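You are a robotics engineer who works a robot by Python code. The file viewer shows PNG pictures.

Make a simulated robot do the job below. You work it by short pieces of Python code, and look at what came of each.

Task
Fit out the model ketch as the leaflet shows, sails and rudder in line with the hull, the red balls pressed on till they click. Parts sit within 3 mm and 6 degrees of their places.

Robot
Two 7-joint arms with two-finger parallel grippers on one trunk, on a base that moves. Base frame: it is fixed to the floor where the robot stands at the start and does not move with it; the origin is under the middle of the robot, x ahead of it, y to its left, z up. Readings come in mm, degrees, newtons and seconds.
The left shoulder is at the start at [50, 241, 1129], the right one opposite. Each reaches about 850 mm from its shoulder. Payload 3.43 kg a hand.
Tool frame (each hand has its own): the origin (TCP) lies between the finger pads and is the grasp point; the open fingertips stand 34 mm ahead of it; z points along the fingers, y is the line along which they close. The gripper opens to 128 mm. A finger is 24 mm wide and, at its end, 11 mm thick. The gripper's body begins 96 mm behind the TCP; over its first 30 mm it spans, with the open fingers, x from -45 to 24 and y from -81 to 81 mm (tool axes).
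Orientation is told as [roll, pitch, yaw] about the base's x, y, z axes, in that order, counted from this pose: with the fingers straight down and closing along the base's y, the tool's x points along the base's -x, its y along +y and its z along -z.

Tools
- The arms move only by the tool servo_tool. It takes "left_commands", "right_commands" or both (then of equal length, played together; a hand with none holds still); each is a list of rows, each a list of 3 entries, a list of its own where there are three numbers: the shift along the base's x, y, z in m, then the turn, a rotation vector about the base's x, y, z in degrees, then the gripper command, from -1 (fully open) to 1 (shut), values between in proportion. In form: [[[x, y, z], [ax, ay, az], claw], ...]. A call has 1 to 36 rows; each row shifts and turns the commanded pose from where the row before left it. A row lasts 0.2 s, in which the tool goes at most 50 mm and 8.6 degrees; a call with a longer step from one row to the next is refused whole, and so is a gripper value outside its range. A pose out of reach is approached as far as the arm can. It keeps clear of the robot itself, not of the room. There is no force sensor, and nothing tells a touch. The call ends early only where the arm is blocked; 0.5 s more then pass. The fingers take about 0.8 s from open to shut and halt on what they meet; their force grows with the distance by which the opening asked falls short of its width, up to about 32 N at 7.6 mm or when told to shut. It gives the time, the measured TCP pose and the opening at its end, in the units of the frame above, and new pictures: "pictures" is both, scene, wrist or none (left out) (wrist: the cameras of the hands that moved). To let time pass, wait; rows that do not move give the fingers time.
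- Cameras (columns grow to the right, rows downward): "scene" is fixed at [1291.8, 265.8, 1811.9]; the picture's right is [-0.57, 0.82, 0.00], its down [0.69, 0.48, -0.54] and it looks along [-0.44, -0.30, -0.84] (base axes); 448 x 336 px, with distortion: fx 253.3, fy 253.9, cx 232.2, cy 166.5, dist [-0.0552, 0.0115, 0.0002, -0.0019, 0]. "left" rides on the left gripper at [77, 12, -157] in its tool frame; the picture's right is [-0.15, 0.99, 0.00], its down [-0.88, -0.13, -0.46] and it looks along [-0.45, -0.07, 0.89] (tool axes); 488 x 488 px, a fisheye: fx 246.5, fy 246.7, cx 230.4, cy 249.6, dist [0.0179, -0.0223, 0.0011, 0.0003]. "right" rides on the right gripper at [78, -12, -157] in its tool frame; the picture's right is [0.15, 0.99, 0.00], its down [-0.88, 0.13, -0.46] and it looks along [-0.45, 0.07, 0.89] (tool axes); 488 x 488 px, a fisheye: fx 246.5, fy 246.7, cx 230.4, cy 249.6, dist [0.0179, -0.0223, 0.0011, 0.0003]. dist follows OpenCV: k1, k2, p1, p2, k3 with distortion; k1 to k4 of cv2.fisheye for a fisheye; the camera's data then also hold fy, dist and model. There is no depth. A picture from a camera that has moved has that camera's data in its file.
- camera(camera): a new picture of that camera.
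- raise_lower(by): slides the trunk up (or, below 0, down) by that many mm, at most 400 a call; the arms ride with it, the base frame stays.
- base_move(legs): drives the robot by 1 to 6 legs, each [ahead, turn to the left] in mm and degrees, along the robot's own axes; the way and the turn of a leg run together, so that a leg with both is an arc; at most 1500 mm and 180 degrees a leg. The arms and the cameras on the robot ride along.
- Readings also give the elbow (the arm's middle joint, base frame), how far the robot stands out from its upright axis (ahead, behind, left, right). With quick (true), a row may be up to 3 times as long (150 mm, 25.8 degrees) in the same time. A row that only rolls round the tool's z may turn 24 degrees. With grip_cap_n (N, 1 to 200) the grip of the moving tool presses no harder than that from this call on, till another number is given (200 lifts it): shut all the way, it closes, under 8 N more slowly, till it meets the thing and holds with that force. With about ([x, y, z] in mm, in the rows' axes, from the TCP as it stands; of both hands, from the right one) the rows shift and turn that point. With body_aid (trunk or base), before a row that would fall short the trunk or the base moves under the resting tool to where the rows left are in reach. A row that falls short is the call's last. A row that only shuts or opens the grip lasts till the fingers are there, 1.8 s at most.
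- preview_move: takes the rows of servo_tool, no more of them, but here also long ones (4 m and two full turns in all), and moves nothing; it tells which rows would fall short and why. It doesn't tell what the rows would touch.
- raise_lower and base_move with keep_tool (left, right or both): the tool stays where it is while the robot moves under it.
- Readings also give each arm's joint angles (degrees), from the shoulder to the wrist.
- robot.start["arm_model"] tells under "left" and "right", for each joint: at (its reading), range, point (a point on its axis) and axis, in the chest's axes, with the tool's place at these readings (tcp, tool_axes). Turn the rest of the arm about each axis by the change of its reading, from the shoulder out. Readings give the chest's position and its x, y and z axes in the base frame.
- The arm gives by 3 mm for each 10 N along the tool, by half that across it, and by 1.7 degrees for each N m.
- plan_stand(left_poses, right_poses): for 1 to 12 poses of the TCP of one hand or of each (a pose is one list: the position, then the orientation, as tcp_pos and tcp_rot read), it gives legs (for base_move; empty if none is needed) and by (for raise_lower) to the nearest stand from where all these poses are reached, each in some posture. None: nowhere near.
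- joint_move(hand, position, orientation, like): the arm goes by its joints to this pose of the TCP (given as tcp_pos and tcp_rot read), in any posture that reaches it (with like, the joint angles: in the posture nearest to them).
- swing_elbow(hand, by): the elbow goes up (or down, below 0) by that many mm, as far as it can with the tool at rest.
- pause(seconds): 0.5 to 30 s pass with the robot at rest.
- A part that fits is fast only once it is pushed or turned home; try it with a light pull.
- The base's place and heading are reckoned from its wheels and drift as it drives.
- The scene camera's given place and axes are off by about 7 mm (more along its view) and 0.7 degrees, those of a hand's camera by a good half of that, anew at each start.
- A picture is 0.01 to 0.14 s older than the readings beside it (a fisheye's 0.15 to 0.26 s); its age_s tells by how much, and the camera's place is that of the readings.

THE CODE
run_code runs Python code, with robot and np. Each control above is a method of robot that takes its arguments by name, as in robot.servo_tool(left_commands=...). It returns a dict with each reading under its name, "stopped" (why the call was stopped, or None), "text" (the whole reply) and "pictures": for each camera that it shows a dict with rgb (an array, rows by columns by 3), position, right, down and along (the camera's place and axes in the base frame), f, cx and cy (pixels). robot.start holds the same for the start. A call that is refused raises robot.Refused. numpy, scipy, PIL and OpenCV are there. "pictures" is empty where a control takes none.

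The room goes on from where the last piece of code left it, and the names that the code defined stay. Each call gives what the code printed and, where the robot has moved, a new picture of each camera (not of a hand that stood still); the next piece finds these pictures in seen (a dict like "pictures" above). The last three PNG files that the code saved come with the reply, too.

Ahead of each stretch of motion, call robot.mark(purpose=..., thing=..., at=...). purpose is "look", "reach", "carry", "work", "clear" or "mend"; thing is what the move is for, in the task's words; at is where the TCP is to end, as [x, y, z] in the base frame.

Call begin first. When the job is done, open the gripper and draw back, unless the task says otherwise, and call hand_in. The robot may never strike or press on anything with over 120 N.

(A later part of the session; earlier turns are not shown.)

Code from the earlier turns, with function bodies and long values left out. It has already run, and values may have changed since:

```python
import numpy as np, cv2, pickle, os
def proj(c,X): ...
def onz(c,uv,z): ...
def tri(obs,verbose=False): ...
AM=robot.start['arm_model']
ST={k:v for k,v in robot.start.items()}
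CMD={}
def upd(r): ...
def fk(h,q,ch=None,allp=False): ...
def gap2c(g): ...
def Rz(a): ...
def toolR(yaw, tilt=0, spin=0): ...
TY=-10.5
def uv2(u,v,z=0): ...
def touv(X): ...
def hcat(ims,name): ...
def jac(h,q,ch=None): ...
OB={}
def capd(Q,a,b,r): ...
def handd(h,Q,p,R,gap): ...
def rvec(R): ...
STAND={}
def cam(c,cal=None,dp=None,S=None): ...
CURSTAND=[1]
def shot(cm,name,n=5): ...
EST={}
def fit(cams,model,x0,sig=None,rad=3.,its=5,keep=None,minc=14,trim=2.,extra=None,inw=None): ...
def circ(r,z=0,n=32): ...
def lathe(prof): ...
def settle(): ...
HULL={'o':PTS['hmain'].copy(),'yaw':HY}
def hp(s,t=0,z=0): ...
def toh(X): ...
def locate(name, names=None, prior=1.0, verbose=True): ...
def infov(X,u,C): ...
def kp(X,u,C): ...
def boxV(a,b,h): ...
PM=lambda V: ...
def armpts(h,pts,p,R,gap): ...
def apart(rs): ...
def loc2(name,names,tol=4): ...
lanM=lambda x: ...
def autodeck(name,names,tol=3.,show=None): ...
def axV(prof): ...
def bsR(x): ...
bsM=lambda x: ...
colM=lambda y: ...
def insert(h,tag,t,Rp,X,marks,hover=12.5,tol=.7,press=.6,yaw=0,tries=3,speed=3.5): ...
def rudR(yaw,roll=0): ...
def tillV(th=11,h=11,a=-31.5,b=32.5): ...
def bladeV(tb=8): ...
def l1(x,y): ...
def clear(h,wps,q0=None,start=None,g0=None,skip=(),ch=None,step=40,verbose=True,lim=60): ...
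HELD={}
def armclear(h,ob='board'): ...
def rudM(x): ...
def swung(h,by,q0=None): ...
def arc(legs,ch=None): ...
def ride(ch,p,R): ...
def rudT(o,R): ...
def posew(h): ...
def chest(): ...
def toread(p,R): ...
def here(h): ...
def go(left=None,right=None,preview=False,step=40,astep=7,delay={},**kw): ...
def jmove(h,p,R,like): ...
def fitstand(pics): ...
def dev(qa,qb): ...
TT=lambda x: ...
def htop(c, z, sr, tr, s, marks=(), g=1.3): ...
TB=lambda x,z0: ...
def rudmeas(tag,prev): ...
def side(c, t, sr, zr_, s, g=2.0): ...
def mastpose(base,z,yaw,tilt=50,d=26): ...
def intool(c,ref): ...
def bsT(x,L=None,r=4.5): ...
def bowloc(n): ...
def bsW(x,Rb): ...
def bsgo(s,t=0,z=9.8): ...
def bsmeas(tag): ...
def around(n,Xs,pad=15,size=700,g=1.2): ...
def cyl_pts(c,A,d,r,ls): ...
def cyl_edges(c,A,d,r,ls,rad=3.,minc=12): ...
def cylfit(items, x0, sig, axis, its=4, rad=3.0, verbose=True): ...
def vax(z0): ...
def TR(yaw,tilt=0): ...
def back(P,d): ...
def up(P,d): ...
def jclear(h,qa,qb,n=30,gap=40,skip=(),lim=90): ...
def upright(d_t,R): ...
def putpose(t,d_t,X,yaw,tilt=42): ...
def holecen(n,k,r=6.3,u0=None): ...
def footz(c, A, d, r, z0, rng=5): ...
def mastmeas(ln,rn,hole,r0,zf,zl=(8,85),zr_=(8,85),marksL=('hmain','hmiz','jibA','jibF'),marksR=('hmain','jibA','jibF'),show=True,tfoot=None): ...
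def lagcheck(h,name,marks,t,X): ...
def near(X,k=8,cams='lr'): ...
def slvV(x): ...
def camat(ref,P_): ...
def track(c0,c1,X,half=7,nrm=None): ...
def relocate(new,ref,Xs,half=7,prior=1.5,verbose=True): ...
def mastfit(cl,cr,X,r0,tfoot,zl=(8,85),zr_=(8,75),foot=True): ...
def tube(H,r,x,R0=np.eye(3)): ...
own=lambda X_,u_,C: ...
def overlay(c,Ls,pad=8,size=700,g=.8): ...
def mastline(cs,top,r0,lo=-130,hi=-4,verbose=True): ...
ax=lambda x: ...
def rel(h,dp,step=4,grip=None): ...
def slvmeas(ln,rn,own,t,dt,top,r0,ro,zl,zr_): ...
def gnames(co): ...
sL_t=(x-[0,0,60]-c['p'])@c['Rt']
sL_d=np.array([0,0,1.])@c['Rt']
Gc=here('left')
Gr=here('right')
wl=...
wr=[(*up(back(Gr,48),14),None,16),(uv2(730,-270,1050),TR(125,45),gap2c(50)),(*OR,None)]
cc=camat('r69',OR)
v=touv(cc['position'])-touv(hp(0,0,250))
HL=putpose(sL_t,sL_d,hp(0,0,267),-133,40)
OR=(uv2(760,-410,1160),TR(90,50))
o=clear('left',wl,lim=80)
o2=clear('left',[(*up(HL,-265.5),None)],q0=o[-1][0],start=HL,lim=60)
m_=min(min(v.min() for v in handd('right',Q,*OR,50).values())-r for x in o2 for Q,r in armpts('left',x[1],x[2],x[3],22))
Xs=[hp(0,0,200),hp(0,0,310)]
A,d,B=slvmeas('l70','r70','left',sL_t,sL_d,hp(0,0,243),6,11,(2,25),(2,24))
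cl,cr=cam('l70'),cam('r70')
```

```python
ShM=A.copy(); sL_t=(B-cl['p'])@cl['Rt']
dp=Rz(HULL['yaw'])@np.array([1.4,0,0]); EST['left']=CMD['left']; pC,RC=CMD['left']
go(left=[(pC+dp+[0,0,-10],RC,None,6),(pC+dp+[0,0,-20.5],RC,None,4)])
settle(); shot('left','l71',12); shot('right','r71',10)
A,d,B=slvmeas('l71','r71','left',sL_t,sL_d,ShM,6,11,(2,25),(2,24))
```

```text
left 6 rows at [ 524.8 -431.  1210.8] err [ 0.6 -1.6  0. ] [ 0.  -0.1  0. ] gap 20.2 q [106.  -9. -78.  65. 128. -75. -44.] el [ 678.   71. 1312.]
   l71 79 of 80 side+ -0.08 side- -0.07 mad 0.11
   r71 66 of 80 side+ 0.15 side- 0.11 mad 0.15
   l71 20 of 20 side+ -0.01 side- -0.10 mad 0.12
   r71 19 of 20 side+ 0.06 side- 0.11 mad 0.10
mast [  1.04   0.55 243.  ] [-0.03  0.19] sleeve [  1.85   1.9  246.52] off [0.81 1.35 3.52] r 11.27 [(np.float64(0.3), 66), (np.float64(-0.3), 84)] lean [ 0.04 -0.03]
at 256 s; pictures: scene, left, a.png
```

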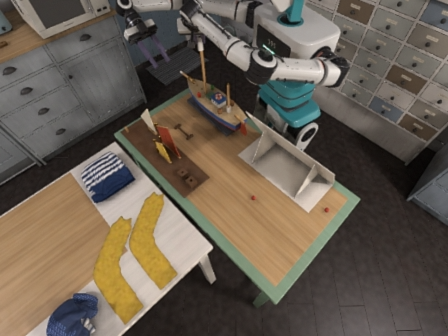

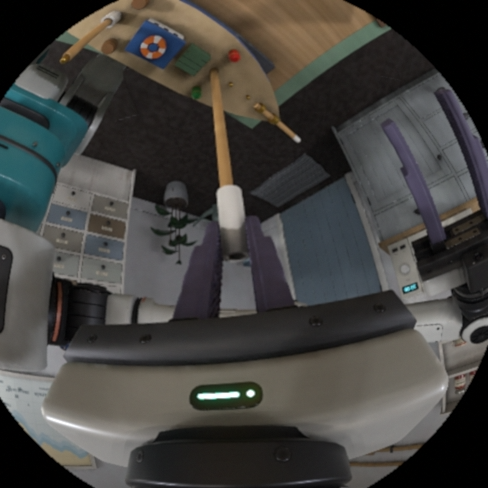

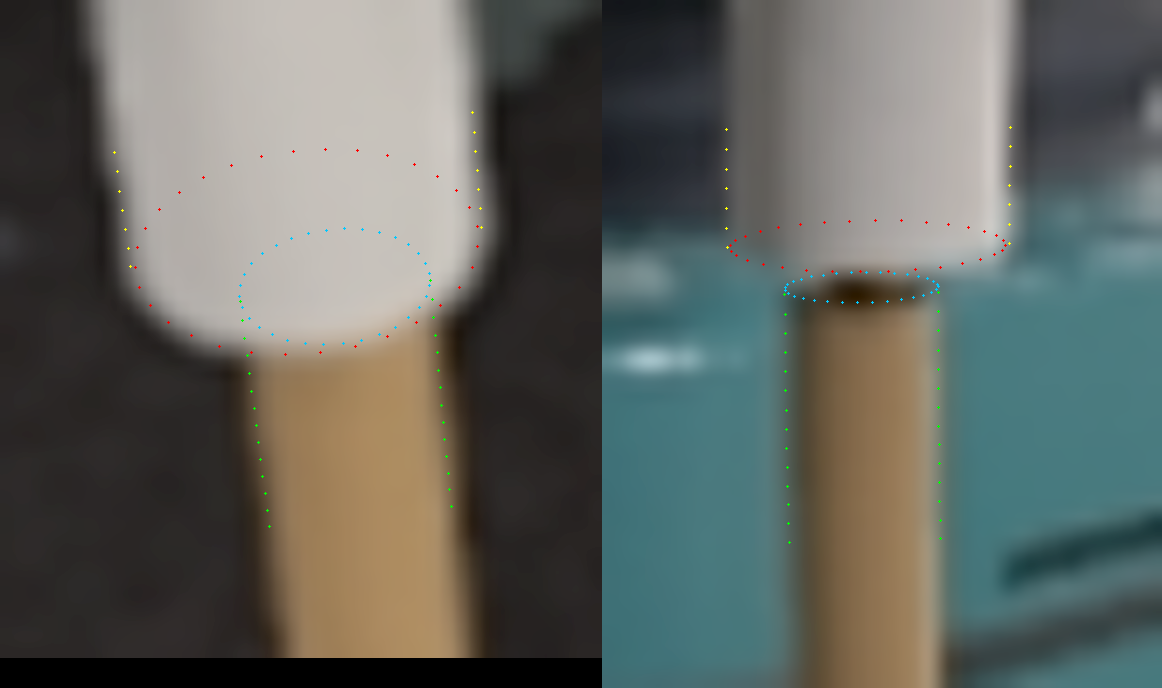

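```python
dp=Rz(HULL['yaw'])@np.array([-.55,-1.0,0]); EST['left']=CMD['left']; pC,RC=CMD['left']
go(left=[(pC+dp+[0,0,-1],RC,None,1.5),(pC+dp+[0,0,-9],RC,None,2.2)])
settle(); shot('left','l72',12); shot('right','r72',10)
A,d,B=slvmeas('l72','r72','left',sL_t,sL_d,ShM-[0,0,6],6,11,(2,25),(2,24))
```

```text
left 6 rows at [ 523.1 -430.1 1202.4] err [-0.3 -1.5  0.6] [ 0.  -0.1  0. ] gap 20.2 q [105.  -9. -79.  66. 128. -74. -43.] el [ 680.   76. 1308.]
   l72 77 of 80 side+ -0.14 side- -0.10 mad 0.14
   r72 67 of 80 side+ 0.18 side- 0.15 mad 0.17
   l72 20 of 20 side+ 0.00 side- -0.03 mad 0.09
   r72 20 of 20 side+ 0.02 side- -0.03 mad 0.10
mast [  1.23   0.71 237.  ] [0.04 0.14] sleeve [  1.49   0.35 238.3 ] off [ 0.26 -0.36  1.3 ] r 11.31 [(np.float64(0.1), 66), (np.float64(-0.4), 66)] lean [ 0.07 -0.05]
at 258 s; pictures: scene, left, a.png
```

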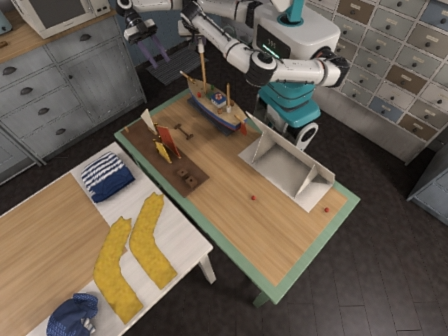

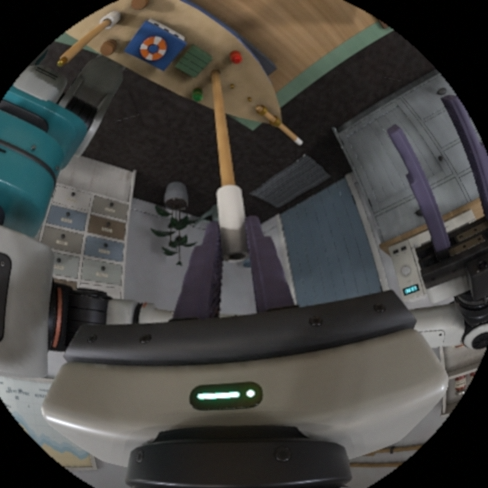

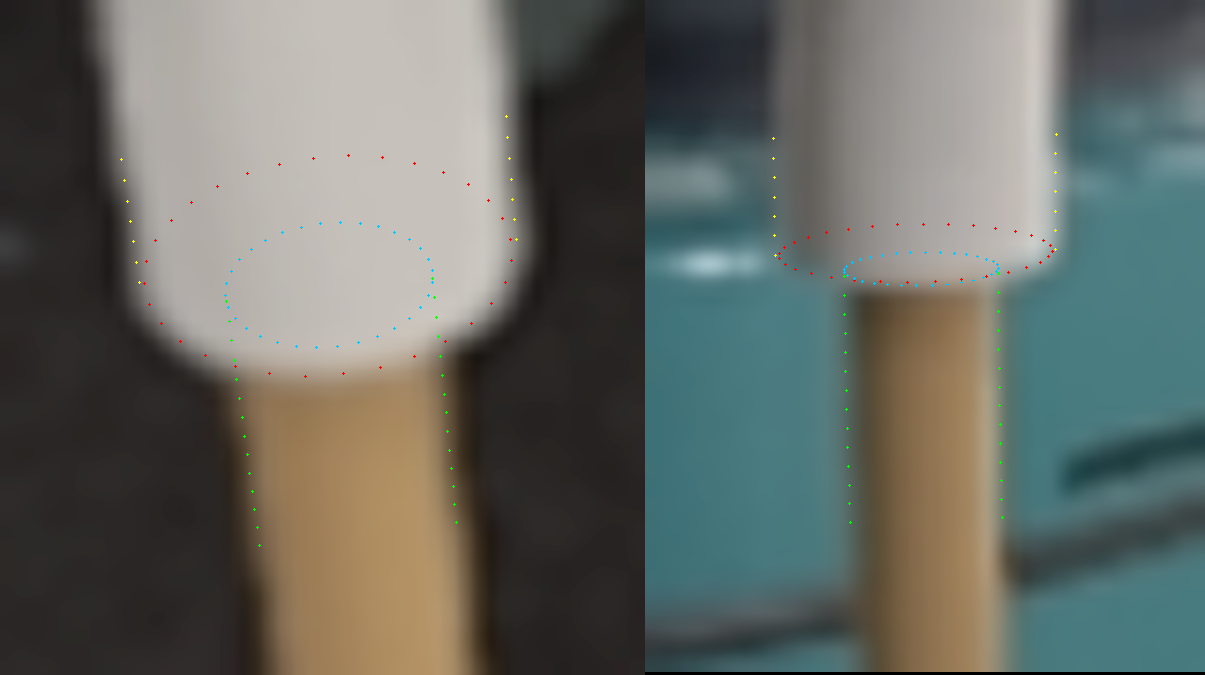

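```python
dp=Rz(HULL['yaw'])@np.array([-.2,-.3,0]); EST['left']=CMD['left']; pC,RC=CMD['left']
go(left=[(pC+dp+[0,0,-225],RC,None,15),(pC+dp+[0,0,-237],RC,None,3.5)])
settle(); shot('left','l73',10); shot('right','r73',10); print('lag',(posew('left')[0]-CMD['left'][0]).round(1))
Xs=[hp(0,0,0),hp(0,0,70)]
hcat([around('l73',Xs,size=800,pad=35),around('r73',Xs,size=800,pad=25)],'a.png')
print(autodeck('l73',['jibA','jibF'],tol=5)); locate('l73'); c=cam('l73'); print(toh(c['p']+c['Rt']@sL_t))
```

```text
left 20 rows at [ 523.7 -430.3  966.7] err [ 0.6 -1.9  1.9] [ 0.1  0.1 -0.1] gap 20.2 q [ 82.  -7. -95.  73. 115. -55. -52.] el [ 693.   84. 1186.]
lag [ 0.4 -1.9  2.1]
{'jibA': [1.6, 0.9], 'jibF': [1.5, 1.0]}
l73 2 pts rms 0.12 dp [-0.35  1.38 -0.95  0.03 -0.   -0.01] vs cmd [ 0.1  -0.25  0.63]
[ 0.34 -0.47  1.12]
at 262 s; pictures: scene, left, a.png
```

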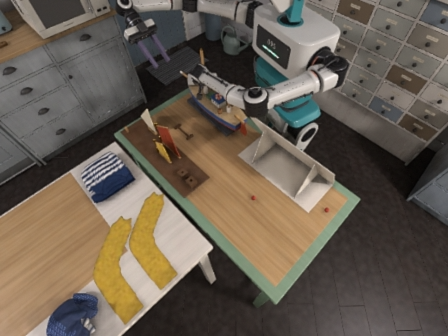

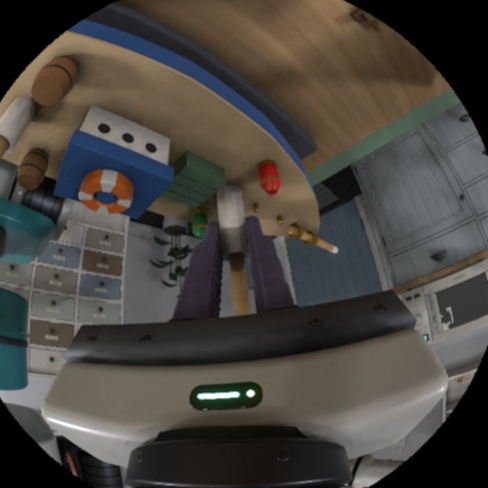

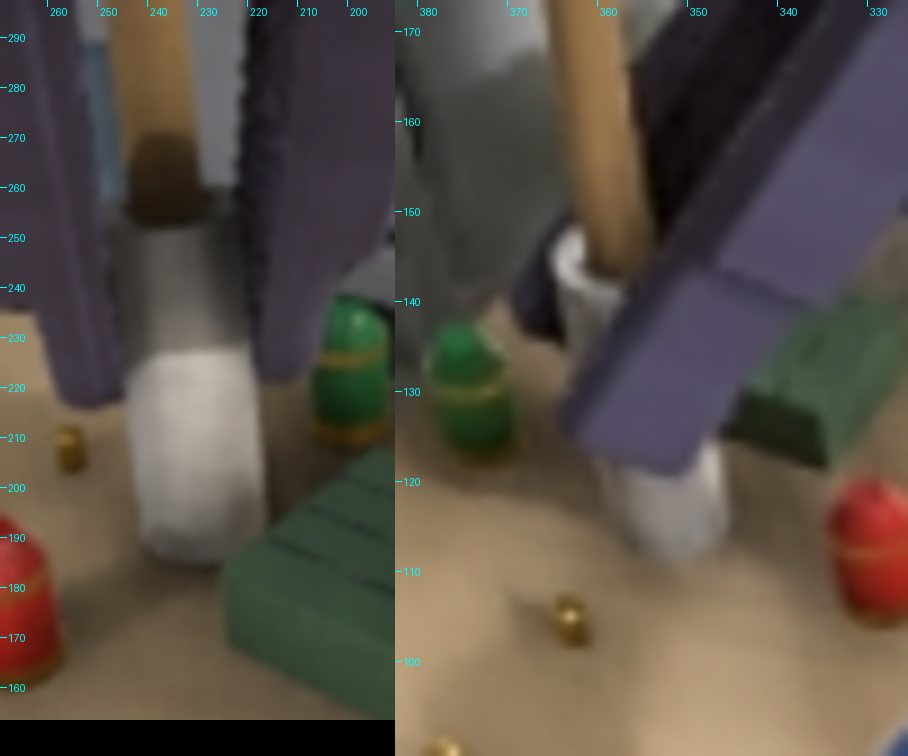

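```python
OB['slvMain']=np.array([hp(0,0,z)+q for z in range(2,63,6) for q in circ(11)[::4]]); OB['slvMiz']=np.array([hp(-180,0,z)+q for z in range(2,35,6) for q in circ(10)[::4]])
print(near(uv2(930,-270,900),22))
Xs=[uv2(905,-335,800),uv2(905,-170,800),uv2(905,-335,960),uv2(905,-200,1000),uv2(965,-310,800),uv2(965,-170,940)]
hcat([around(n,Xs,size=800,pad=10,g=1.5) for n in('r49','r50')],'a.png')
hcat([around(n,Xs,size=800,pad=10,g=1.5) for n in('l58','r60')],'b.png')
```

```text
[(189, 'r31', [440, 260]), (190, 'r32', [441, 261]), (281, 'l58', [51, 237]), (281, 'l59', [51, 237]), (307, 'l57', [68, 223]), (318, 'l50', [13, 238]), (319, 'l51', [12, 237]), (365, 'l49', [46, 209]), (374, 'red_in', [470, 203]), (380, 'red_0', [464, 200]), (380, 'red_1', [464, 200]), (385, 'r30', [462, 200]), (393, 'r49', [232, 62]), (408, 'r50', [114, 222]), (408, 'r52', [115, 221]), (408, 'r53', [115, 222]), (408, 'r54', [115, 221]), (408, 'r56', [114, 222]), (412, 'r11', [473, 239]), (416, 'r10', [470, 236]), (416, 'r9', [469, 235]), (423, 'r8', [464, 229])]
at 262 s; pictures: a.png, b.png
```

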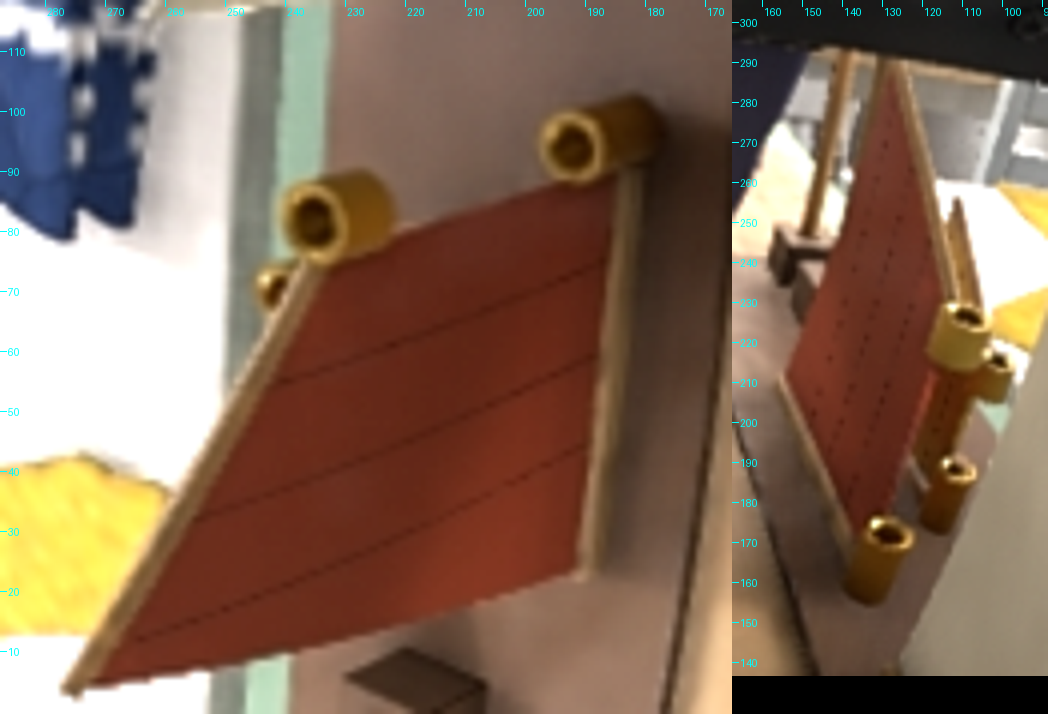

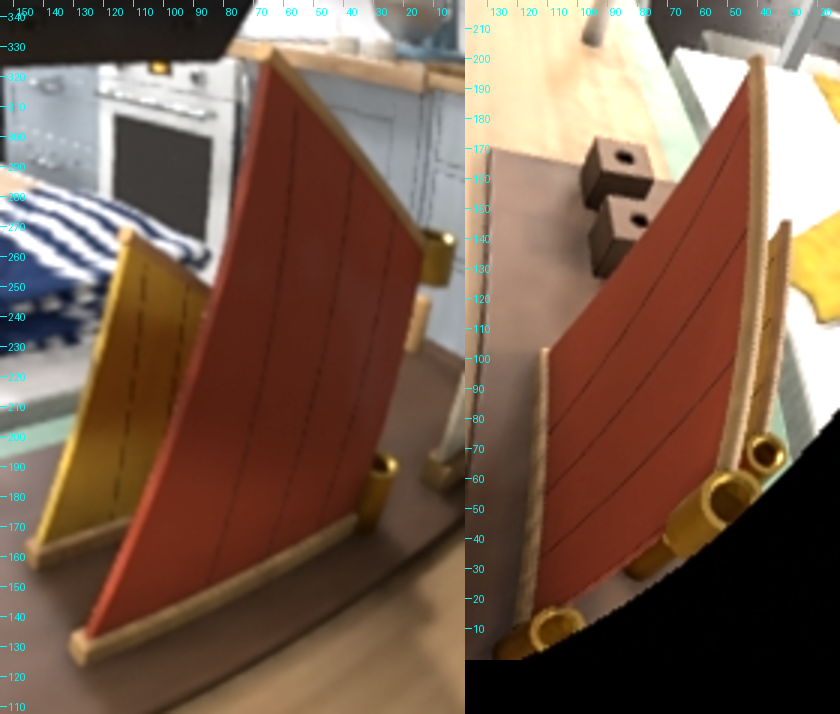

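```python
def T_(**k):
    ob=[(cam(n),np.array(u,float)) for n,u in k.items()]; X=tri(ob); return X,[np.round(proj(c,X)-u,1).tolist() for c,u in ob]
SP={}
for nm,k in dict(rLo=dict(r49=(192.2,94),r50=(128.7,172.3),l58=(28,191),r60=(106,9.5)),rUp=dict(r49=(235.3,81.7),r50=(109.5,226.3),l58=(9,265),r60=(50,53)),
  rPk=dict(r49=(275.5,3.7),l58=(64,327),r60=(42,198)),rCl=dict(r49=(189.5,22.5),r50=(154,211),l58=(127,126),r60=(111,102)),
  yUp=dict(r50=(102,215.5),r49=(241,70.5),r60=(39,68)),yPk=dict(r50=(111.3,255.5),r60=(32,145),l58=(112,267))).items():
    X,res=T_(**k); SP[nm]=X; print(nm,touv(X).round(1),res)
print(touv(onz(cam('l58'),(142,158),812)), touv(onz(cam('r50'),(112,188.5),SP['rLo'][2])))
print(near(uv2(962,-290,860),22))
Xs=[uv2(905,-335,800),uv2(905,-170,800),uv2(905,-335,960),uv2(905,-200,1000),uv2(965,-310,800),uv2(965,-170,940)]
hcat([around(n,Xs,size=800,pad=10,g=1.5) for n in('r70','r6','l37')],'a.png')
hcat([around(n,Xs,size=800,pad=10,g=1.5) for n in('r15','r31','l44')],'b.png')
```

```text
rLo [ 908.1 -316.1  837.8] [[-0.4, 0.0], [-0.2, 0.6], [0.1, -0.2], [-0.1, -0.3]]
rUp [ 907.2 -315.4  931.4] [[-1.4, -0.7], [0.4, 0.5], [0.1, 0.1], [-1.0, -0.6]]
rPk [ 906.9 -208.   993.4] [[-1.3, -0.4], [-0.2, -0.3], [-1.3, 0.7]]
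rCl [ 905.9 -166.8  813.7] [[0.0, 0.5], [1.7, -0.1], [0.4, 0.7], [0.1, -0.1]]
yUp [ 954.1 -274.5  892.7] [[0.2, 0.4], [-1.6, -0.6], [-1.3, -0.4]]
yPk [ 955.8 -200.9  933.1] [[0.8, 0.4], [-1.3, 0.3], [-0.3, -0.9]]
[ 954.29 -175.89  812.  ] [ 955.02 -274.34  837.76]
[(242, 'r31', [424, 261]), (243, 'r32', [425, 262]), (275, 'r25', [475, 224]), (275, 'r26', [475, 224]), (329, 'l58', [66, 221]), (329, 'l59', [65, 220]), (357, 'l57', [80, 210]), (365, 'l50', [28, 222]), (366, 'l51', [28, 221]), (386, 'r57', [192, 281]), (416, 'l49', [57, 199]), (424, 'red_in', [458, 211]), (427, 'r50', [101, 194]), (427, 'r52', [101, 193]), (427, 'r53', [101, 193]), (427, 'r54', [101, 193]), (427, 'r56', [101, 193]), (430, 'red_0', [453, 208]), (431, 'red_1', [453, 208]), (434, 'r49', [228, 84]), (435, 'r30', [452, 207]), (463, 'r11', [462, 241])]
at 262 s; pictures: a.png, b.png
```

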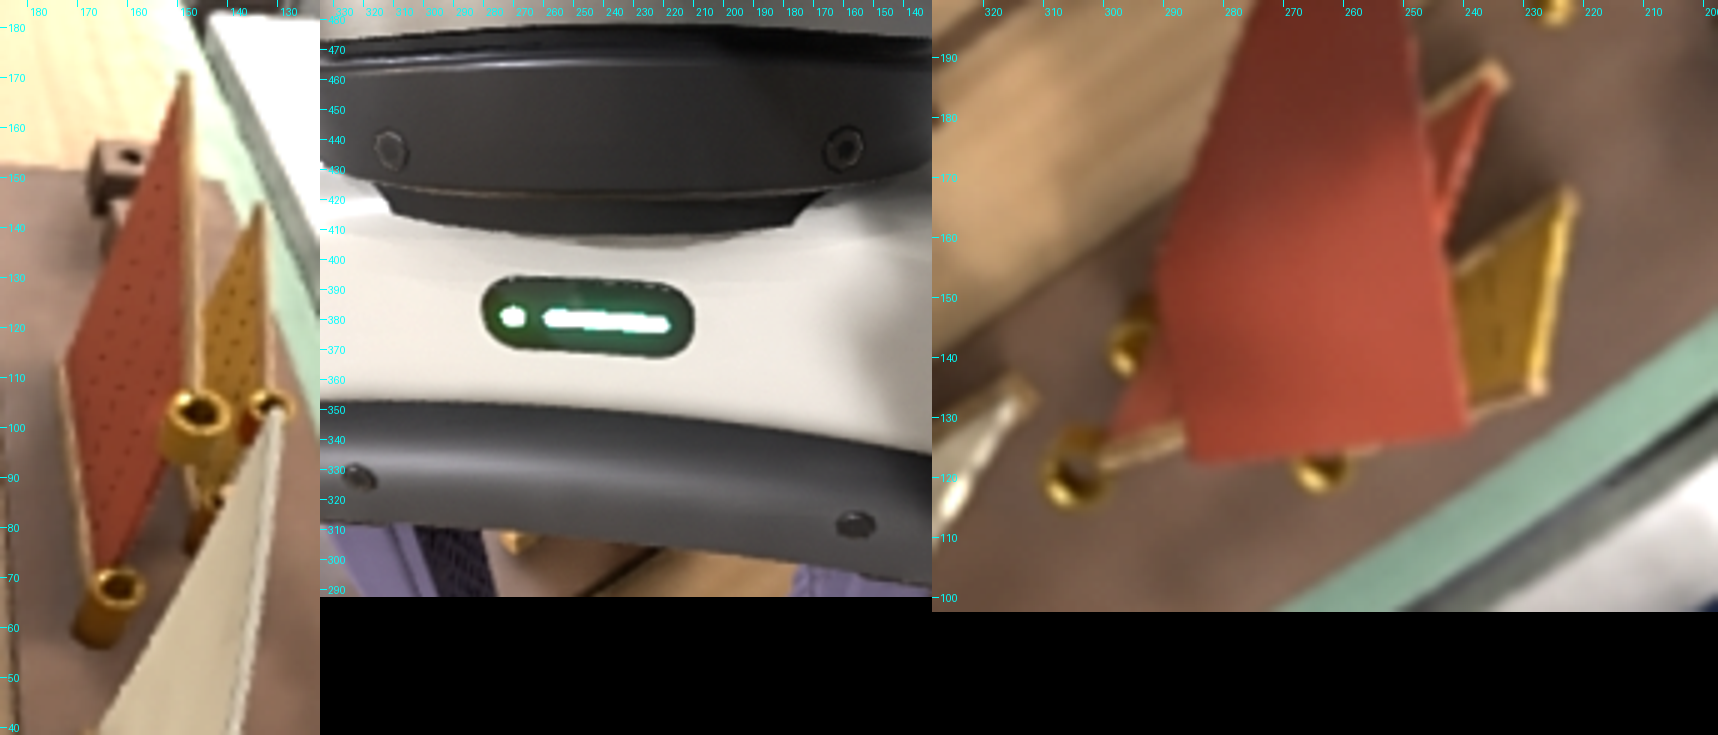

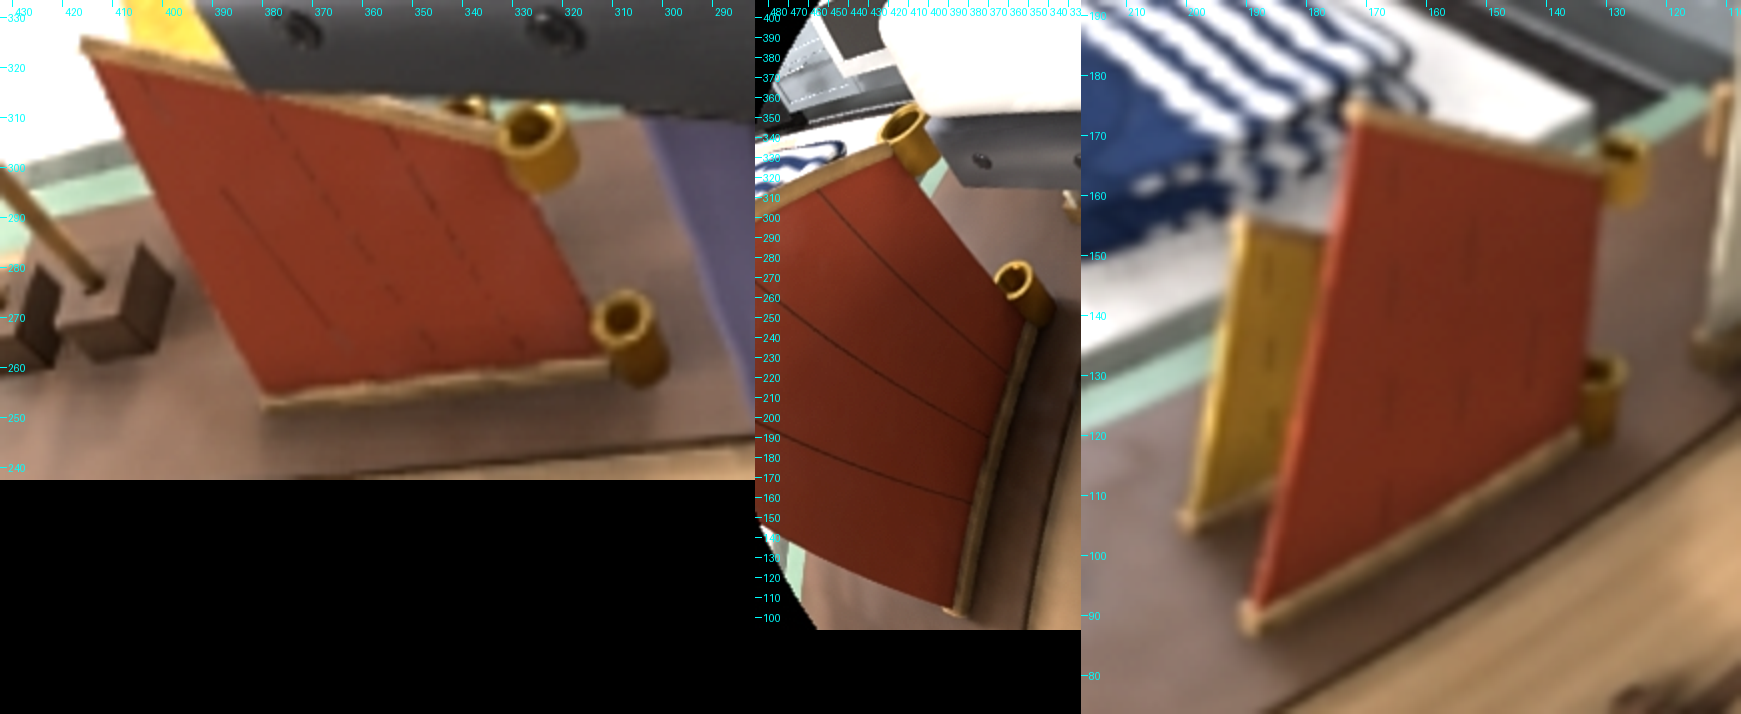

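```python
def tubeV(c3,ro,h): return lathe([(ro,0),(ro,-h)])+c3
cs=[cam(n) for n in('r49','r50','r60','r70','r15','r31','l58')]
for nm,h0,r0_ in(('rUp',16,10),('rLo',30,10)):
    for c in cs:
        x,i=fit([c],lambda x:circ(x[2])+SP[nm]+[x[0],x[1],0],[0,0,7],[3,3,1.5],rad=2.0,minc=8); 
        x2,i2=fit([c],lambda x:tubeV(SP[nm]+[x[0],x[1],0],x[2],x[3]),[x[0],x[1],r0_,h0],[1.5,1.5,1.5,4],rad=2.0,minc=8)
        print(nm,c['name'],x.round(1),round(i['mad'],2),x2.round(1),round(i2['mad'],2))
print(near(uv2(902,-420,880),12))
Xs=[uv2(902,-355,800),uv2(902,-360,990),uv2(902,-520,800),uv2(902,-520,880)]
hcat([around(n,Xs,size=850,pad=10,g=1.5) for n in('r49','r50')],'a.png')
hcat([around(n,Xs,size=850,pad=10,g=1.5) for n in('r57','r48','r15')],'b.png')
```

```text
rUp r49 [ 2.5 -0.1  6.4] 0.19 [ 1.5 -0.4  9.9 14.3] 0.1
rUp r50 [ 2.  -1.6  5.6] 0.11 [-0.3 -2.5  9.9 14.7] 0.14
rUp r60 [ 0.  -0.2  6.3] 0.17 [ 1.1  0.2 10.2 16.1] 0.18
rUp r70 [ 1.5 -0.8  6.2] 0.14 [ 0.4 -2.1  7.9 15.9] 0.35
rUp r15 [ 1.7 -0.6  6.2] 0.11 [ 0.6 -1.   9.9 14.2] 0.15
rUp r31 [ 0.9 -0.5  7.3] 0.17 [ 1.7 -2.2  9.  16.1] 0.29
rUp l58 [ 5.2 -6.   6.6] 0.22 [ 3.2 -4.7 10.3 15.4] 0.09
rLo r49 [0.6 0.5 6.5] 0.13 [-1.9  0.1  9.5 27.5] 0.29
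rLo r50 [-0.9 -2.6  5.8] 0.13 [-3.4 -4.3  9.1 27.2] 0.15
rLo r60 [-0.3 -0.5  7.4] 0.19 [-0.9 -0.6 10.7 29.1] 0.26
rLo r70 [-0.1 -1.   6.1] 0.1 [-2.  -2.7  9.1 27.2] 0.25
rLo r15 [-0.1 -0.5  6.4] 0.08 [-3.2 -0.7  9.5 25.2] 0.17
rLo r31 [-0.2 -0.2  7.3] 0.13 [-1.  -1.4  8.4 32.8] 0.16
rLo l58 [-0.3  0.5  4.7] 0.25 [-1.1  1.   8.1 29.8] 0.15
[(255, 'r57', [147, 266]), (300, 'r52', [96, 143]), (300, 'r54', [96, 143]), (301, 'r50', [95, 144]), (301, 'r53', [96, 143]), (301, 'r56', [95, 143]), (347, 'l45', [418, 90]), (347, 'l46', [418, 90]), (347, 'l47', [418, 90]), (347, 'l48', [418, 90]), (358, 'r49', [202, 158]), (389, 'r70', [150, 31])]
at 262 s; pictures: a.png, b.png
```

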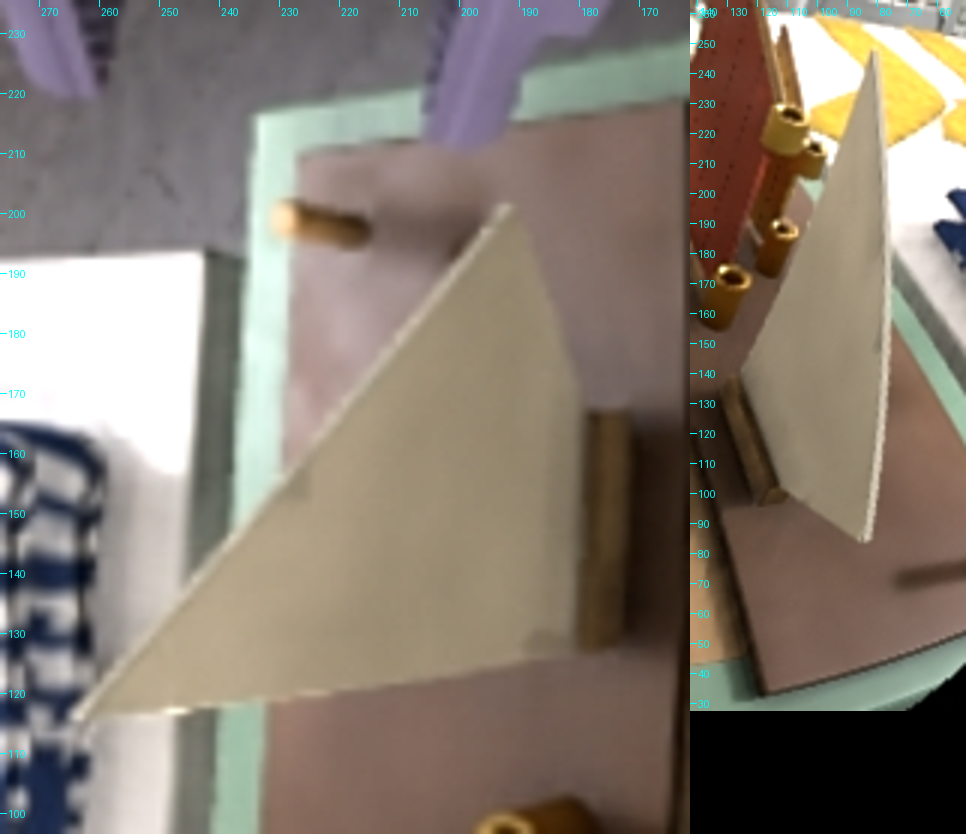

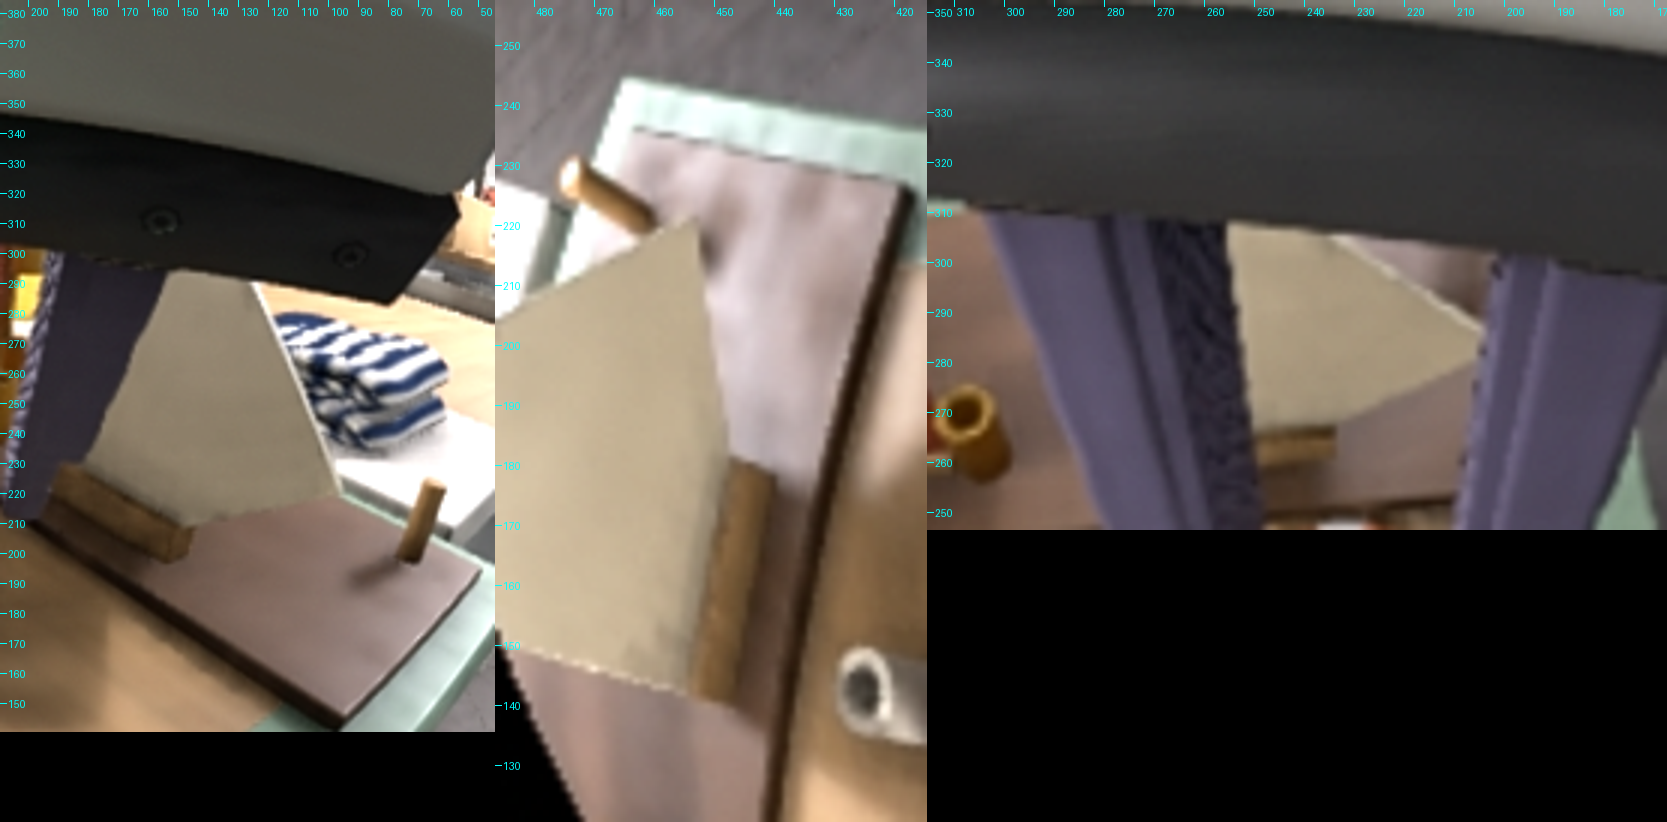

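```python
print({k:v for k,v in ST.items() if 'stand' in k or 'base' in k or 'out' in k})
def poly3(P3,step=7):
    P3=np.array(P3,float); from scipy.spatial import Delaunay
    o=P3[0]; e1=P3[1]-o; e1/=np.linalg.norm(e1); n=np.cross(e1,P3[2]-o); n/=np.linalg.norm(n); e2=np.cross(n,e1); Q=np.c_[(P3-o)@e1,(P3-o)@e2]
    g=np.mgrid[Q[:,0].min():Q[:,0].max():step,Q[:,1].min():Q[:,1].max():step].reshape(2,-1).T; g=g[Delaunay(Q).find_simplex(g)>=0]
    ed=np.concatenate([np.linspace(P3[i],P3[(i+1)%len(P3)],25) for i in range(len(P3))]); return np.r_[o+g[:,:1]*e1+g[:,1:]*e2,ed]
REDP=[(-10,0),(150,0),(150,8),(108,187),(10,124),(-10,124)]; YELP=[(-9,0),(99,0),(99,8),(74,127),(9,85),(-9,85)]; JIBP=[(0,0),(0,15),(-4,178),(-117,54),(-60,15),(-60,0)]
OB['red']=poly3([uv2(908,-316+a,808+b) for a,b in REDP]); OB['yel']=poly3([uv2(954.5,-274.5+a,808+b) for a,b in YELP])
redB=poly3([hp(-a,0,62+b) for a,b in REDP]); yelB=poly3([hp(-180-a,0,33.5+b) for a,b in YELP])
def sailpose(Xaxis,a,b,yaw,tilt,d=10):
    # grip point a aft of the ring axis and b above its foot, d ahead of the TCP
    R=toolR(yaw,tilt); aft=Rz(yaw)@[1,0,0]; return Xaxis+aft*a+[0,0,b]-R[:,2]*d,R
YA=uv2(954.5,-274.5,808); RA=uv2(908,-316,808); YH=HULL['yaw']+180
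for legs in([[5,15]],[[5,18]]):
    ch3=arc(legs); print(legs,touv(ch3[0]).round(),touv(fk('right',ST['right_joint angles'],ch3,allp=True)[2][1]).round())
    st=ride(ch3,*here('right'))
    for tl in(12,22):
        GY=sailpose(YA,52,109,TY+90,tl); o=clear('right',[(*up(back(GY,50),50),gap2c(24)),(*GY,None)],start=st,ch=ch3,skip=('yel',),lim=50)
        PY=sailpose(hp(-180,0,33.5),52,109,YH,tl)
        o=clear('right',[(*up(GY,200),None),(*sailpose(uv2(740,-230,1090),52,109,YH,tl),None),(*up(PY,152),None),(*PY,None)],q0=o[-1][0],start=GY,ch=ch3,skip=('yel',),lim=60)
    for tl in(25,35):
        GR=sailpose(RA,68,158,TY+90,tl); o1=clear('right',[(*up(PY,60),None),(*up(back(GR,50),60),None),(*GR,None)],q0=o[-1][0],start=PY,ch=ch3,skip=('red','yel'),lim=60)
        PR=sailpose(hp(0,0,62),68,158,YH,tl)
        o1=clear('right',[(*up(GR,200),None),(*up(PR,204),None),(*PR,None)],q0=o1[-1][0],start=GR,ch=ch3,skip=('red','yel'),lim=60)
```

```text
{'stands out': [613.0, 280.0, 297.0, 524.0], "left joints allow a turn about the tool's z of": [120.0, -240.0], "right joints allow a turn about the tool's z of": [270.0, -90.0]}
[[5, 15]] [ 312.  -25. 1224.] [ 374. -263. 1224.]
right 10 rows; end q [  89.   24. -104.   42.  112.  -75.  -72.] elbow [ 669. -358. 1212.] maxerr 0.0 margins [70. 47. 43. 40. 27. 14. 87.] 
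    {'red': (17, 'fing', 7), 'main': (12, 'upper', 9)}
right 20 rows; end q [ 121.   43. -105.  139.  108.  -66.    7.] elbow [ 591. -451. 1342.] maxerr 0.0 margins [ 37.  45.  42.   5.  32.  20. 100.] 
    {'red': (4, 'fing', 0), 'main': (20, 'upper', 0), 'miz': (41, 'fing', 19)}
right 8 rows; end q [  86.   27. -100.   40.  119.  -74.  -80.] elbow [ 663. -373. 1199.] maxerr 0.0 margins [72. 50. 47. 38. 27. 15. 86.] 
    {'red': (17, 'fing', 6), 'main': (3, 'upper', 7)}
right 20 rows; end q [ 117.   54. -104.  143.  105.  -60.    2.] elbow [ 564. -494. 1308.] maxerr 0.0 margins [40. 49. 43.  1. 33. 23. 94.] 
    {'red': (4, 'fing', 0), 'main': (12, 'upper', 0), 'miz': (35, 'fing', 19)}
right 15 rows; end q [  93.   43. -103.   63.  121.  -73.  -73.] elbow [ 624. -447. 1232.] maxerr 0.0 margins [47. 66. 44.  3. 41. 32. 99.] 
    {'main': (52, 'upper', 14), 'miz': (33, 'fing', 2)}
right 21 rows; end q [ 137.   93. -105.  136.  127.  -92.  -32.] elbow [ 396. -573. 1224.] maxerr 0.0 margins [ 21.  54.  42.   8.  18.   5. 100.] 
    {'main': (44, 'fing', 20)}
right 15 rows; end q [  89.   45. -100.   59.  130.  -73.  -82.] elbow [ 617. -456. 1216.] maxerr 0.0 margins [47. 68. 45.  3. 33. 32. 90.] 
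    {'main': (50, 'upper', 14), 'miz': (33, 'fing', 3)}
right 21 rows; end q [127. 101. -99. 135. 130. -88. -41.] elbow [ 362. -572. 1199.] maxerr 0.0 margins [28. 46. 47.  9. 16. 10. 92.] 
    {'main': (36, 'fing', 20)}
[[5, 18]] [ 312.  -25. 1224.] [ 386. -259. 1224.]
right 10 rows; end q [  89.   31. -104.   49.  111.  -74.  -69.] elbow [ 675. -373. 1216.] maxerr 0.0 margins [70. 54. 43. 47. 27. 14. 87.] 
    {'red': (17, 'fing', 7), 'main': (15, 'upper', 9)}
right 20 rows; end q [ 121.   47. -105.  141.  108.  -67.    9.] elbow [ 603. -452. 1336.] maxerr 0.0 margins [ 36.  52.  42.   3.  32.  20. 103.] 
    {'red': (4, 'fing', 0), 'main': (23, 'upper', 0), 'miz': (41, 'fing', 19)}
right 9 rows; end q [  86.   34. -100.   47.  118.  -73.  -77.] elbow [ 667. -389. 1202.] maxerr 0.0 margins [72. 57. 47. 45. 27. 14. 86.] 
    {'red': (17, 'fing', 6), 'main': (8, 'upper', 8)}
right 20 rows; end q [ 117.   57. -105.  143.  106.  -62.    2.] elbow [ 577. -491. 1305.] maxerr 7.1 margins [39. 56. 42.  1. 33. 23. 96.] 
    {'red': (4, 'fing', 0), 'main': (16, 'upper', 0), 'miz': (34, 'fing', 19)}
right 15 rows; end q [  94.   46. -104.   63.  122.  -74.  -73.] elbow [ 635. -444. 1235.] maxerr 0.0 margins [46. 69. 43.  2. 41. 31. 99.] 
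    {'main': (48, 'upper', 14), 'miz': (36, 'fing', 2)}
right 21 rows; end q [ 140.   96. -106.  136.  127.  -95.  -30.] elbow [ 415. -568. 1212.] maxerr 0.0 margins [ 18.  51.  41.   8.  17.   3. 100.] 
    {'main': (44, 'fing', 20)}
right 15 rows; end q [  90.   48. -101.   60.  131.  -73.  -82.] elbow [ 629. -453. 1220.] maxerr 0.0 margins [46. 71. 45.  2. 33. 31. 90.] 
    {'main': (45, 'upper', 14), 'miz': (35, 'fing', 2)}
right 21 rows; end q [ 131.  103. -101.  135.  130.  -91.  -39.] elbow [ 381. -568. 1186.] maxerr 0.0 margins [25. 44. 46.  9. 16.  8. 92.] 
    {'main': (34, 'fing', 20)}
at 262 s; pictures: none, as the robot has not moved
```

```python
print(robot.start['text'][:1500])
print(ST.keys())
def swungc(h,by,q0,ch):
    q=np.array(q0,float); p,R,J,pts=jac(h,q,ch); z0=pts[3][2]; rg=np.array(AM[h]['range'])
    for i in range(400):
        Pt,RR,J,pts=jac(h,q,ch); n=np.linalg.svd(J)[2][-1]; dz=jac(h,q+n*.1,ch)[3][3][2]-pts[3][2]
        if abs(dz)<.003 or (pts[3][2]-z0)*np.sign(by)>=abs(by): break
        q2=q+n*np.sign(dz*by)*1.0+np.degrees(np.linalg.pinv(J)@np.r_[p-Pt,np.radians(rvec(R@RR.T))*300])
        if (q2<rg[:,0]+2).any() or (q2>rg[:,1]-2).any(): break
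        q=q2
    return q,pts[3]
ch3=arc([[5,17]]); st=ride(ch3,*here('right'))
for tl in(0,10):
  for by in(0.01,40,80):
    GY=sailpose(YA,52,109,TY+90,tl); hi=up(back(GY,50),60)
    o=clear('right',[(*hi,gap2c(24))],start=st,ch=ch3,skip=('yel',),lim=50,verbose=False)
    q_,el=swungc('right',by,o[-1][0],ch3); print(tl,by,q_.round(),touv(el).round())
    o=clear('right',[(*GY,None)],q0=q_,start=hi,g0=gap2c(24),ch=ch3,skip=('yel',),lim=70)
```

```text
time_s: 0.0
left_tcp_pos: [302.1, 44.0, 1181.5]
left_tcp_rot: [0.1, -0.1, 0.1]
left_finger_gap: 128.0
left_joint angles: [118.3, 16.2, -65.0, 97.8, -55.2, 115.1, -84.2]
left_elbow: [315.3, 311.2, 1279.9]
right_tcp_pos: [255.8, -164.9, 1172.7]
right_tcp_rot: [0.0, 0.0, 0.0]
right_finger_gap: 128.1
right_joint angles: [-10.7, 141.0, 59.5, 116.2, -28.3, 93.3, -118.3]
right_elbow: [106.9, -423.8, 1374.6]
trunk travel left (down, up): [-300.0, 101.0]
robot x, y, heading: [1.2, -2.7, 0.2]
stands out: [376.0, 280.0, 374.0, 493.0]
chest position: [-0.6, -0.5, 1129.5]
chest axes: [[1.0, 0.0, 0.0], [0.0, 1.0, 0.0], [0.0, 0.0, 1.0]]
dict_keys(['stopped', 'text', 'time_s', 'left_tcp_pos', 'left_tcp_rot', 'left_finger_gap', 'left_joint angles', 'left_elbow', 'right_tcp_pos', 'right_tcp_rot', 'right_finger_gap', 'right_joint angles', 'right_elbow', 'trunk travel left (down, up)', 'robot x, y, heading', 'stands out', 'chest position', 'chest axes', 'pictures', 'arm_model', "left joints allow a turn about the tool's z of", "right joints allow a turn about the tool's z of"])
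0 0.01 [ 102.   23. -108.   47.  107.  -88.  -63.] [ 677. -341. 1279.]
right 4 rows; end q [  92.   23. -110.   47.  105.  -77.  -63.] elbow [ 683. -339. 1226.] maxerr 0.0 margins [ 70.  46.  37.  45.  57.  29. 109.] 
    {'red': (17, 'fing', 1), 'main': (25, 'upper', 3)}
0 40 [ 111.   18. -134.   47.  131.  -79.  -68.] [ 672. -320. 1318.]
right 4 rows; end q [  97.   20. -125.   47.  119.  -72.  -65.] elbow [ 684. -328. 1249.] maxerr 0.0 margins [ 62.  43.  16.  45.  38.  37. 105.] 
    {'red': (17, 'fing', 1), 'main': (43, 'upper', 3)}
0 80 [ 114.   15. -145.   47.  141.  -76.  -71.] [ 670. -306. 1331.]
right 4 rows; end q [  98.   20. -127.   47.  121.  -71.  -66.] elbow [ 685. -325. 1252.] maxerr 0.0 margins [ 60.  41.  10.  45.  31.  39. 103.] 
    {'red': (17, 'fing', 1), 'main': (45, 'upper', 3)}
10 0.01 [ 100.   29. -104.   48.  112.  -85.  -68.] [ 669. -371. 1269.]
right 4 rows; end q [  90.   28. -106.   47.  111.  -74.  -69.] elbow [ 675. -364. 1218.] maxerr 0.0 margins [ 71.  51.  41.  45.  52.  32. 103.] 
    {'red': (17, 'fing', 1), 'main': (17, 'upper', 3)}
10 40 [ 110.   25. -130.   48.  134.  -77.  -73.] [ 666. -354. 1309.]
right 4 rows; end q [  96.   25. -124.   47.  127.  -68.  -72.] elbow [ 678. -352. 1245.] maxerr 0.0 margins [ 63.  48.  19.  45.  32.  39. 100.] 
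    {'red': (17, 'fing', 1), 'main': (36, 'upper', 3)}
10 80 [ 114.   21. -145.   48.  149.  -73.  -78.] [ 665. -336. 1328.]
right 4 rows; end q [  97.   25. -126.   47.  129.  -68.  -73.] elbow [ 678. -350. 1249.] maxerr 0.0 margins [60. 47. 11. 45. 25. 42. 97.] 
    {'red': (17, 'fing', 1), 'main': (39, 'upper', 3)}
at 262 s; pictures: none, as the robot has not moved
```

```python
legs=[[5,17]]; ch3=arc(legs)
def unride(ch,p,R):
    cp,cR=chest(); M=cR@ch[1].T; return cp+M@(p-ch[0]),M@R
OLm=(uv2(732,-55,1112),TR(-146,46)); OLb=unride(ch3,*OLm); print(touv(OLb[0]))
Pl=CMD['left']; HELD['left']=None
wl=[(*up(back(Pl,50),15),gap2c(44),18),(*OLb,gap2c(64))]
o=clear('left',wl,start=Pl,g0=gap2c(36),lim=70,skip=('slvMain',)); qL=o[-1][0]
def sweep(h,q,legs,gap=60,lim=90):
    res={}
    for s in np.linspace(0,1,12):
        ch=arc([[l*s,a*s] for l,a in legs]); p,R,pts=fk(h,q,ch,allp=True)
        for nm,Q in OB.items():
            d=handd(h,Q,p,R,gap); d['upper']=capd(Q,pts[1],pts[3],48); d['fore']=capd(Q,pts[3],pts[5],42); d['elbow']=np.linalg.norm(Q-pts[3],axis=1)-65
            for part,v in d.items():
                if v.min()<res.get(nm,(1e9,))[0]: res[nm]=(round(v.min()),part,round(s,1))
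    print(h,touv(p).round(),{k:v for k,v in res.items() if v[0]<lim})
sweep('left',qL,legs); sweep('right',ST['right_joint angles'],legs)
print(go(left=wl,preview=True))
print(STAND,CURSTAND,ST['robot x, y, heading'])
```

```text
[ 699.76 -176.28 1112.  ]
left 9 rows; end q [  92.    2.  -81.   53.  133. -103.  -91.] elbow [ 707.  127. 1237.] maxerr 0.0 margins [78. 17. 52. 51. 31. 12. 81.] 
    {'board': (56, 'elbow', 0), 'deck': (34, 'fing', 0), 'cabin': (39, 'fing', 0), 'lanterns': (23, 'fing', 0), 'main': (19, 'fing', 0), 'miz': (31, 'body', 2)}
left [ 732.  -57. 1113.] {'board': (59, 'fing', np.float64(1.0)), 'miz': (65, 'fing', np.float64(0.0))}
right [ 858. -261. 1162.] {'main': (69, 'upper', np.float64(1.0))}
9 rows: every row is in reach
True
{1: array([0., 0., 0.]), 0: array([ 0.02, -0.44, -0.16]), 2: array([ 1.62, -1.07,  0.31]), 3: array([ 0.41, -0.05,  0.47])} [3] [299.6, -74.9, -23.4]
at 262 s; pictures: scene
```

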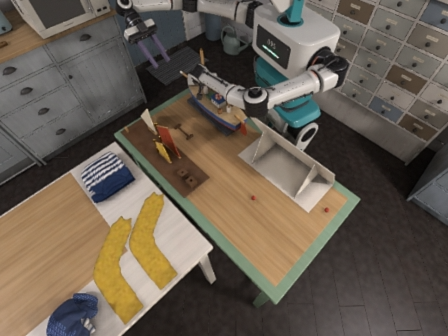

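```python
robot.mark(purpose='clear',thing='long sleeve',at=OLb[0].round().tolist())
go(left=[(*up(Pl,1),gap2c(36),8)])
go(left=wl)
sweep('left',ST['left_joint angles'],legs)
GY=sailpose(YA,54,111,TY+90,10,12)
robot.mark(purpose='reach',thing='yellow sail',at=GY[0].round().tolist())
r_=upd(robot.base_move(legs=legs)); print(r_['stopped'],ST['robot x, y, heading'],ST['trunk travel left (down, up)'])
EST.clear(); CMD.clear(); STAND[4]=STAND[3].copy(); CURSTAND[0]=4
settle(); shot('left','l74',10); shot('right','r74',10)
print(touv(chest()[0]),touv(posew('left')[0]),touv(posew('right')[0]))
```

```text
left 1 rows at [ 523.5 -429.5  965.1] err [ 0.3 -1.1 -0.7] [ 0.  -0.1 -0.1] gap 36.4 q [ 83.  -7. -96.  73. 116. -54. -52.] el [ 696.   82. 1185.]
left 9 rows at [ 656.3 -301.3 1111.2] err [ 0.4 -0.4 -0.8] [-0.2 -0.  -0. ] gap 66.7 q [  91.    2.  -81.   53.  132. -102.  -92.] el [ 711.  127. 1239.]
left [ 732.  -56. 1113.] {'board': (59, 'fing', np.float64(1.0)), 'miz': (66, 'fing', np.float64(0.0))}
None [303.4, -79.2, -6.5] [-401.0, 0.0]
[ 311.5   -24.02 1229.7 ] [ 731.77  -58.69 1111.4 ] [ 855.19 -266.1  1161.2 ]
at 268 s; pictures: scene, right, left
```

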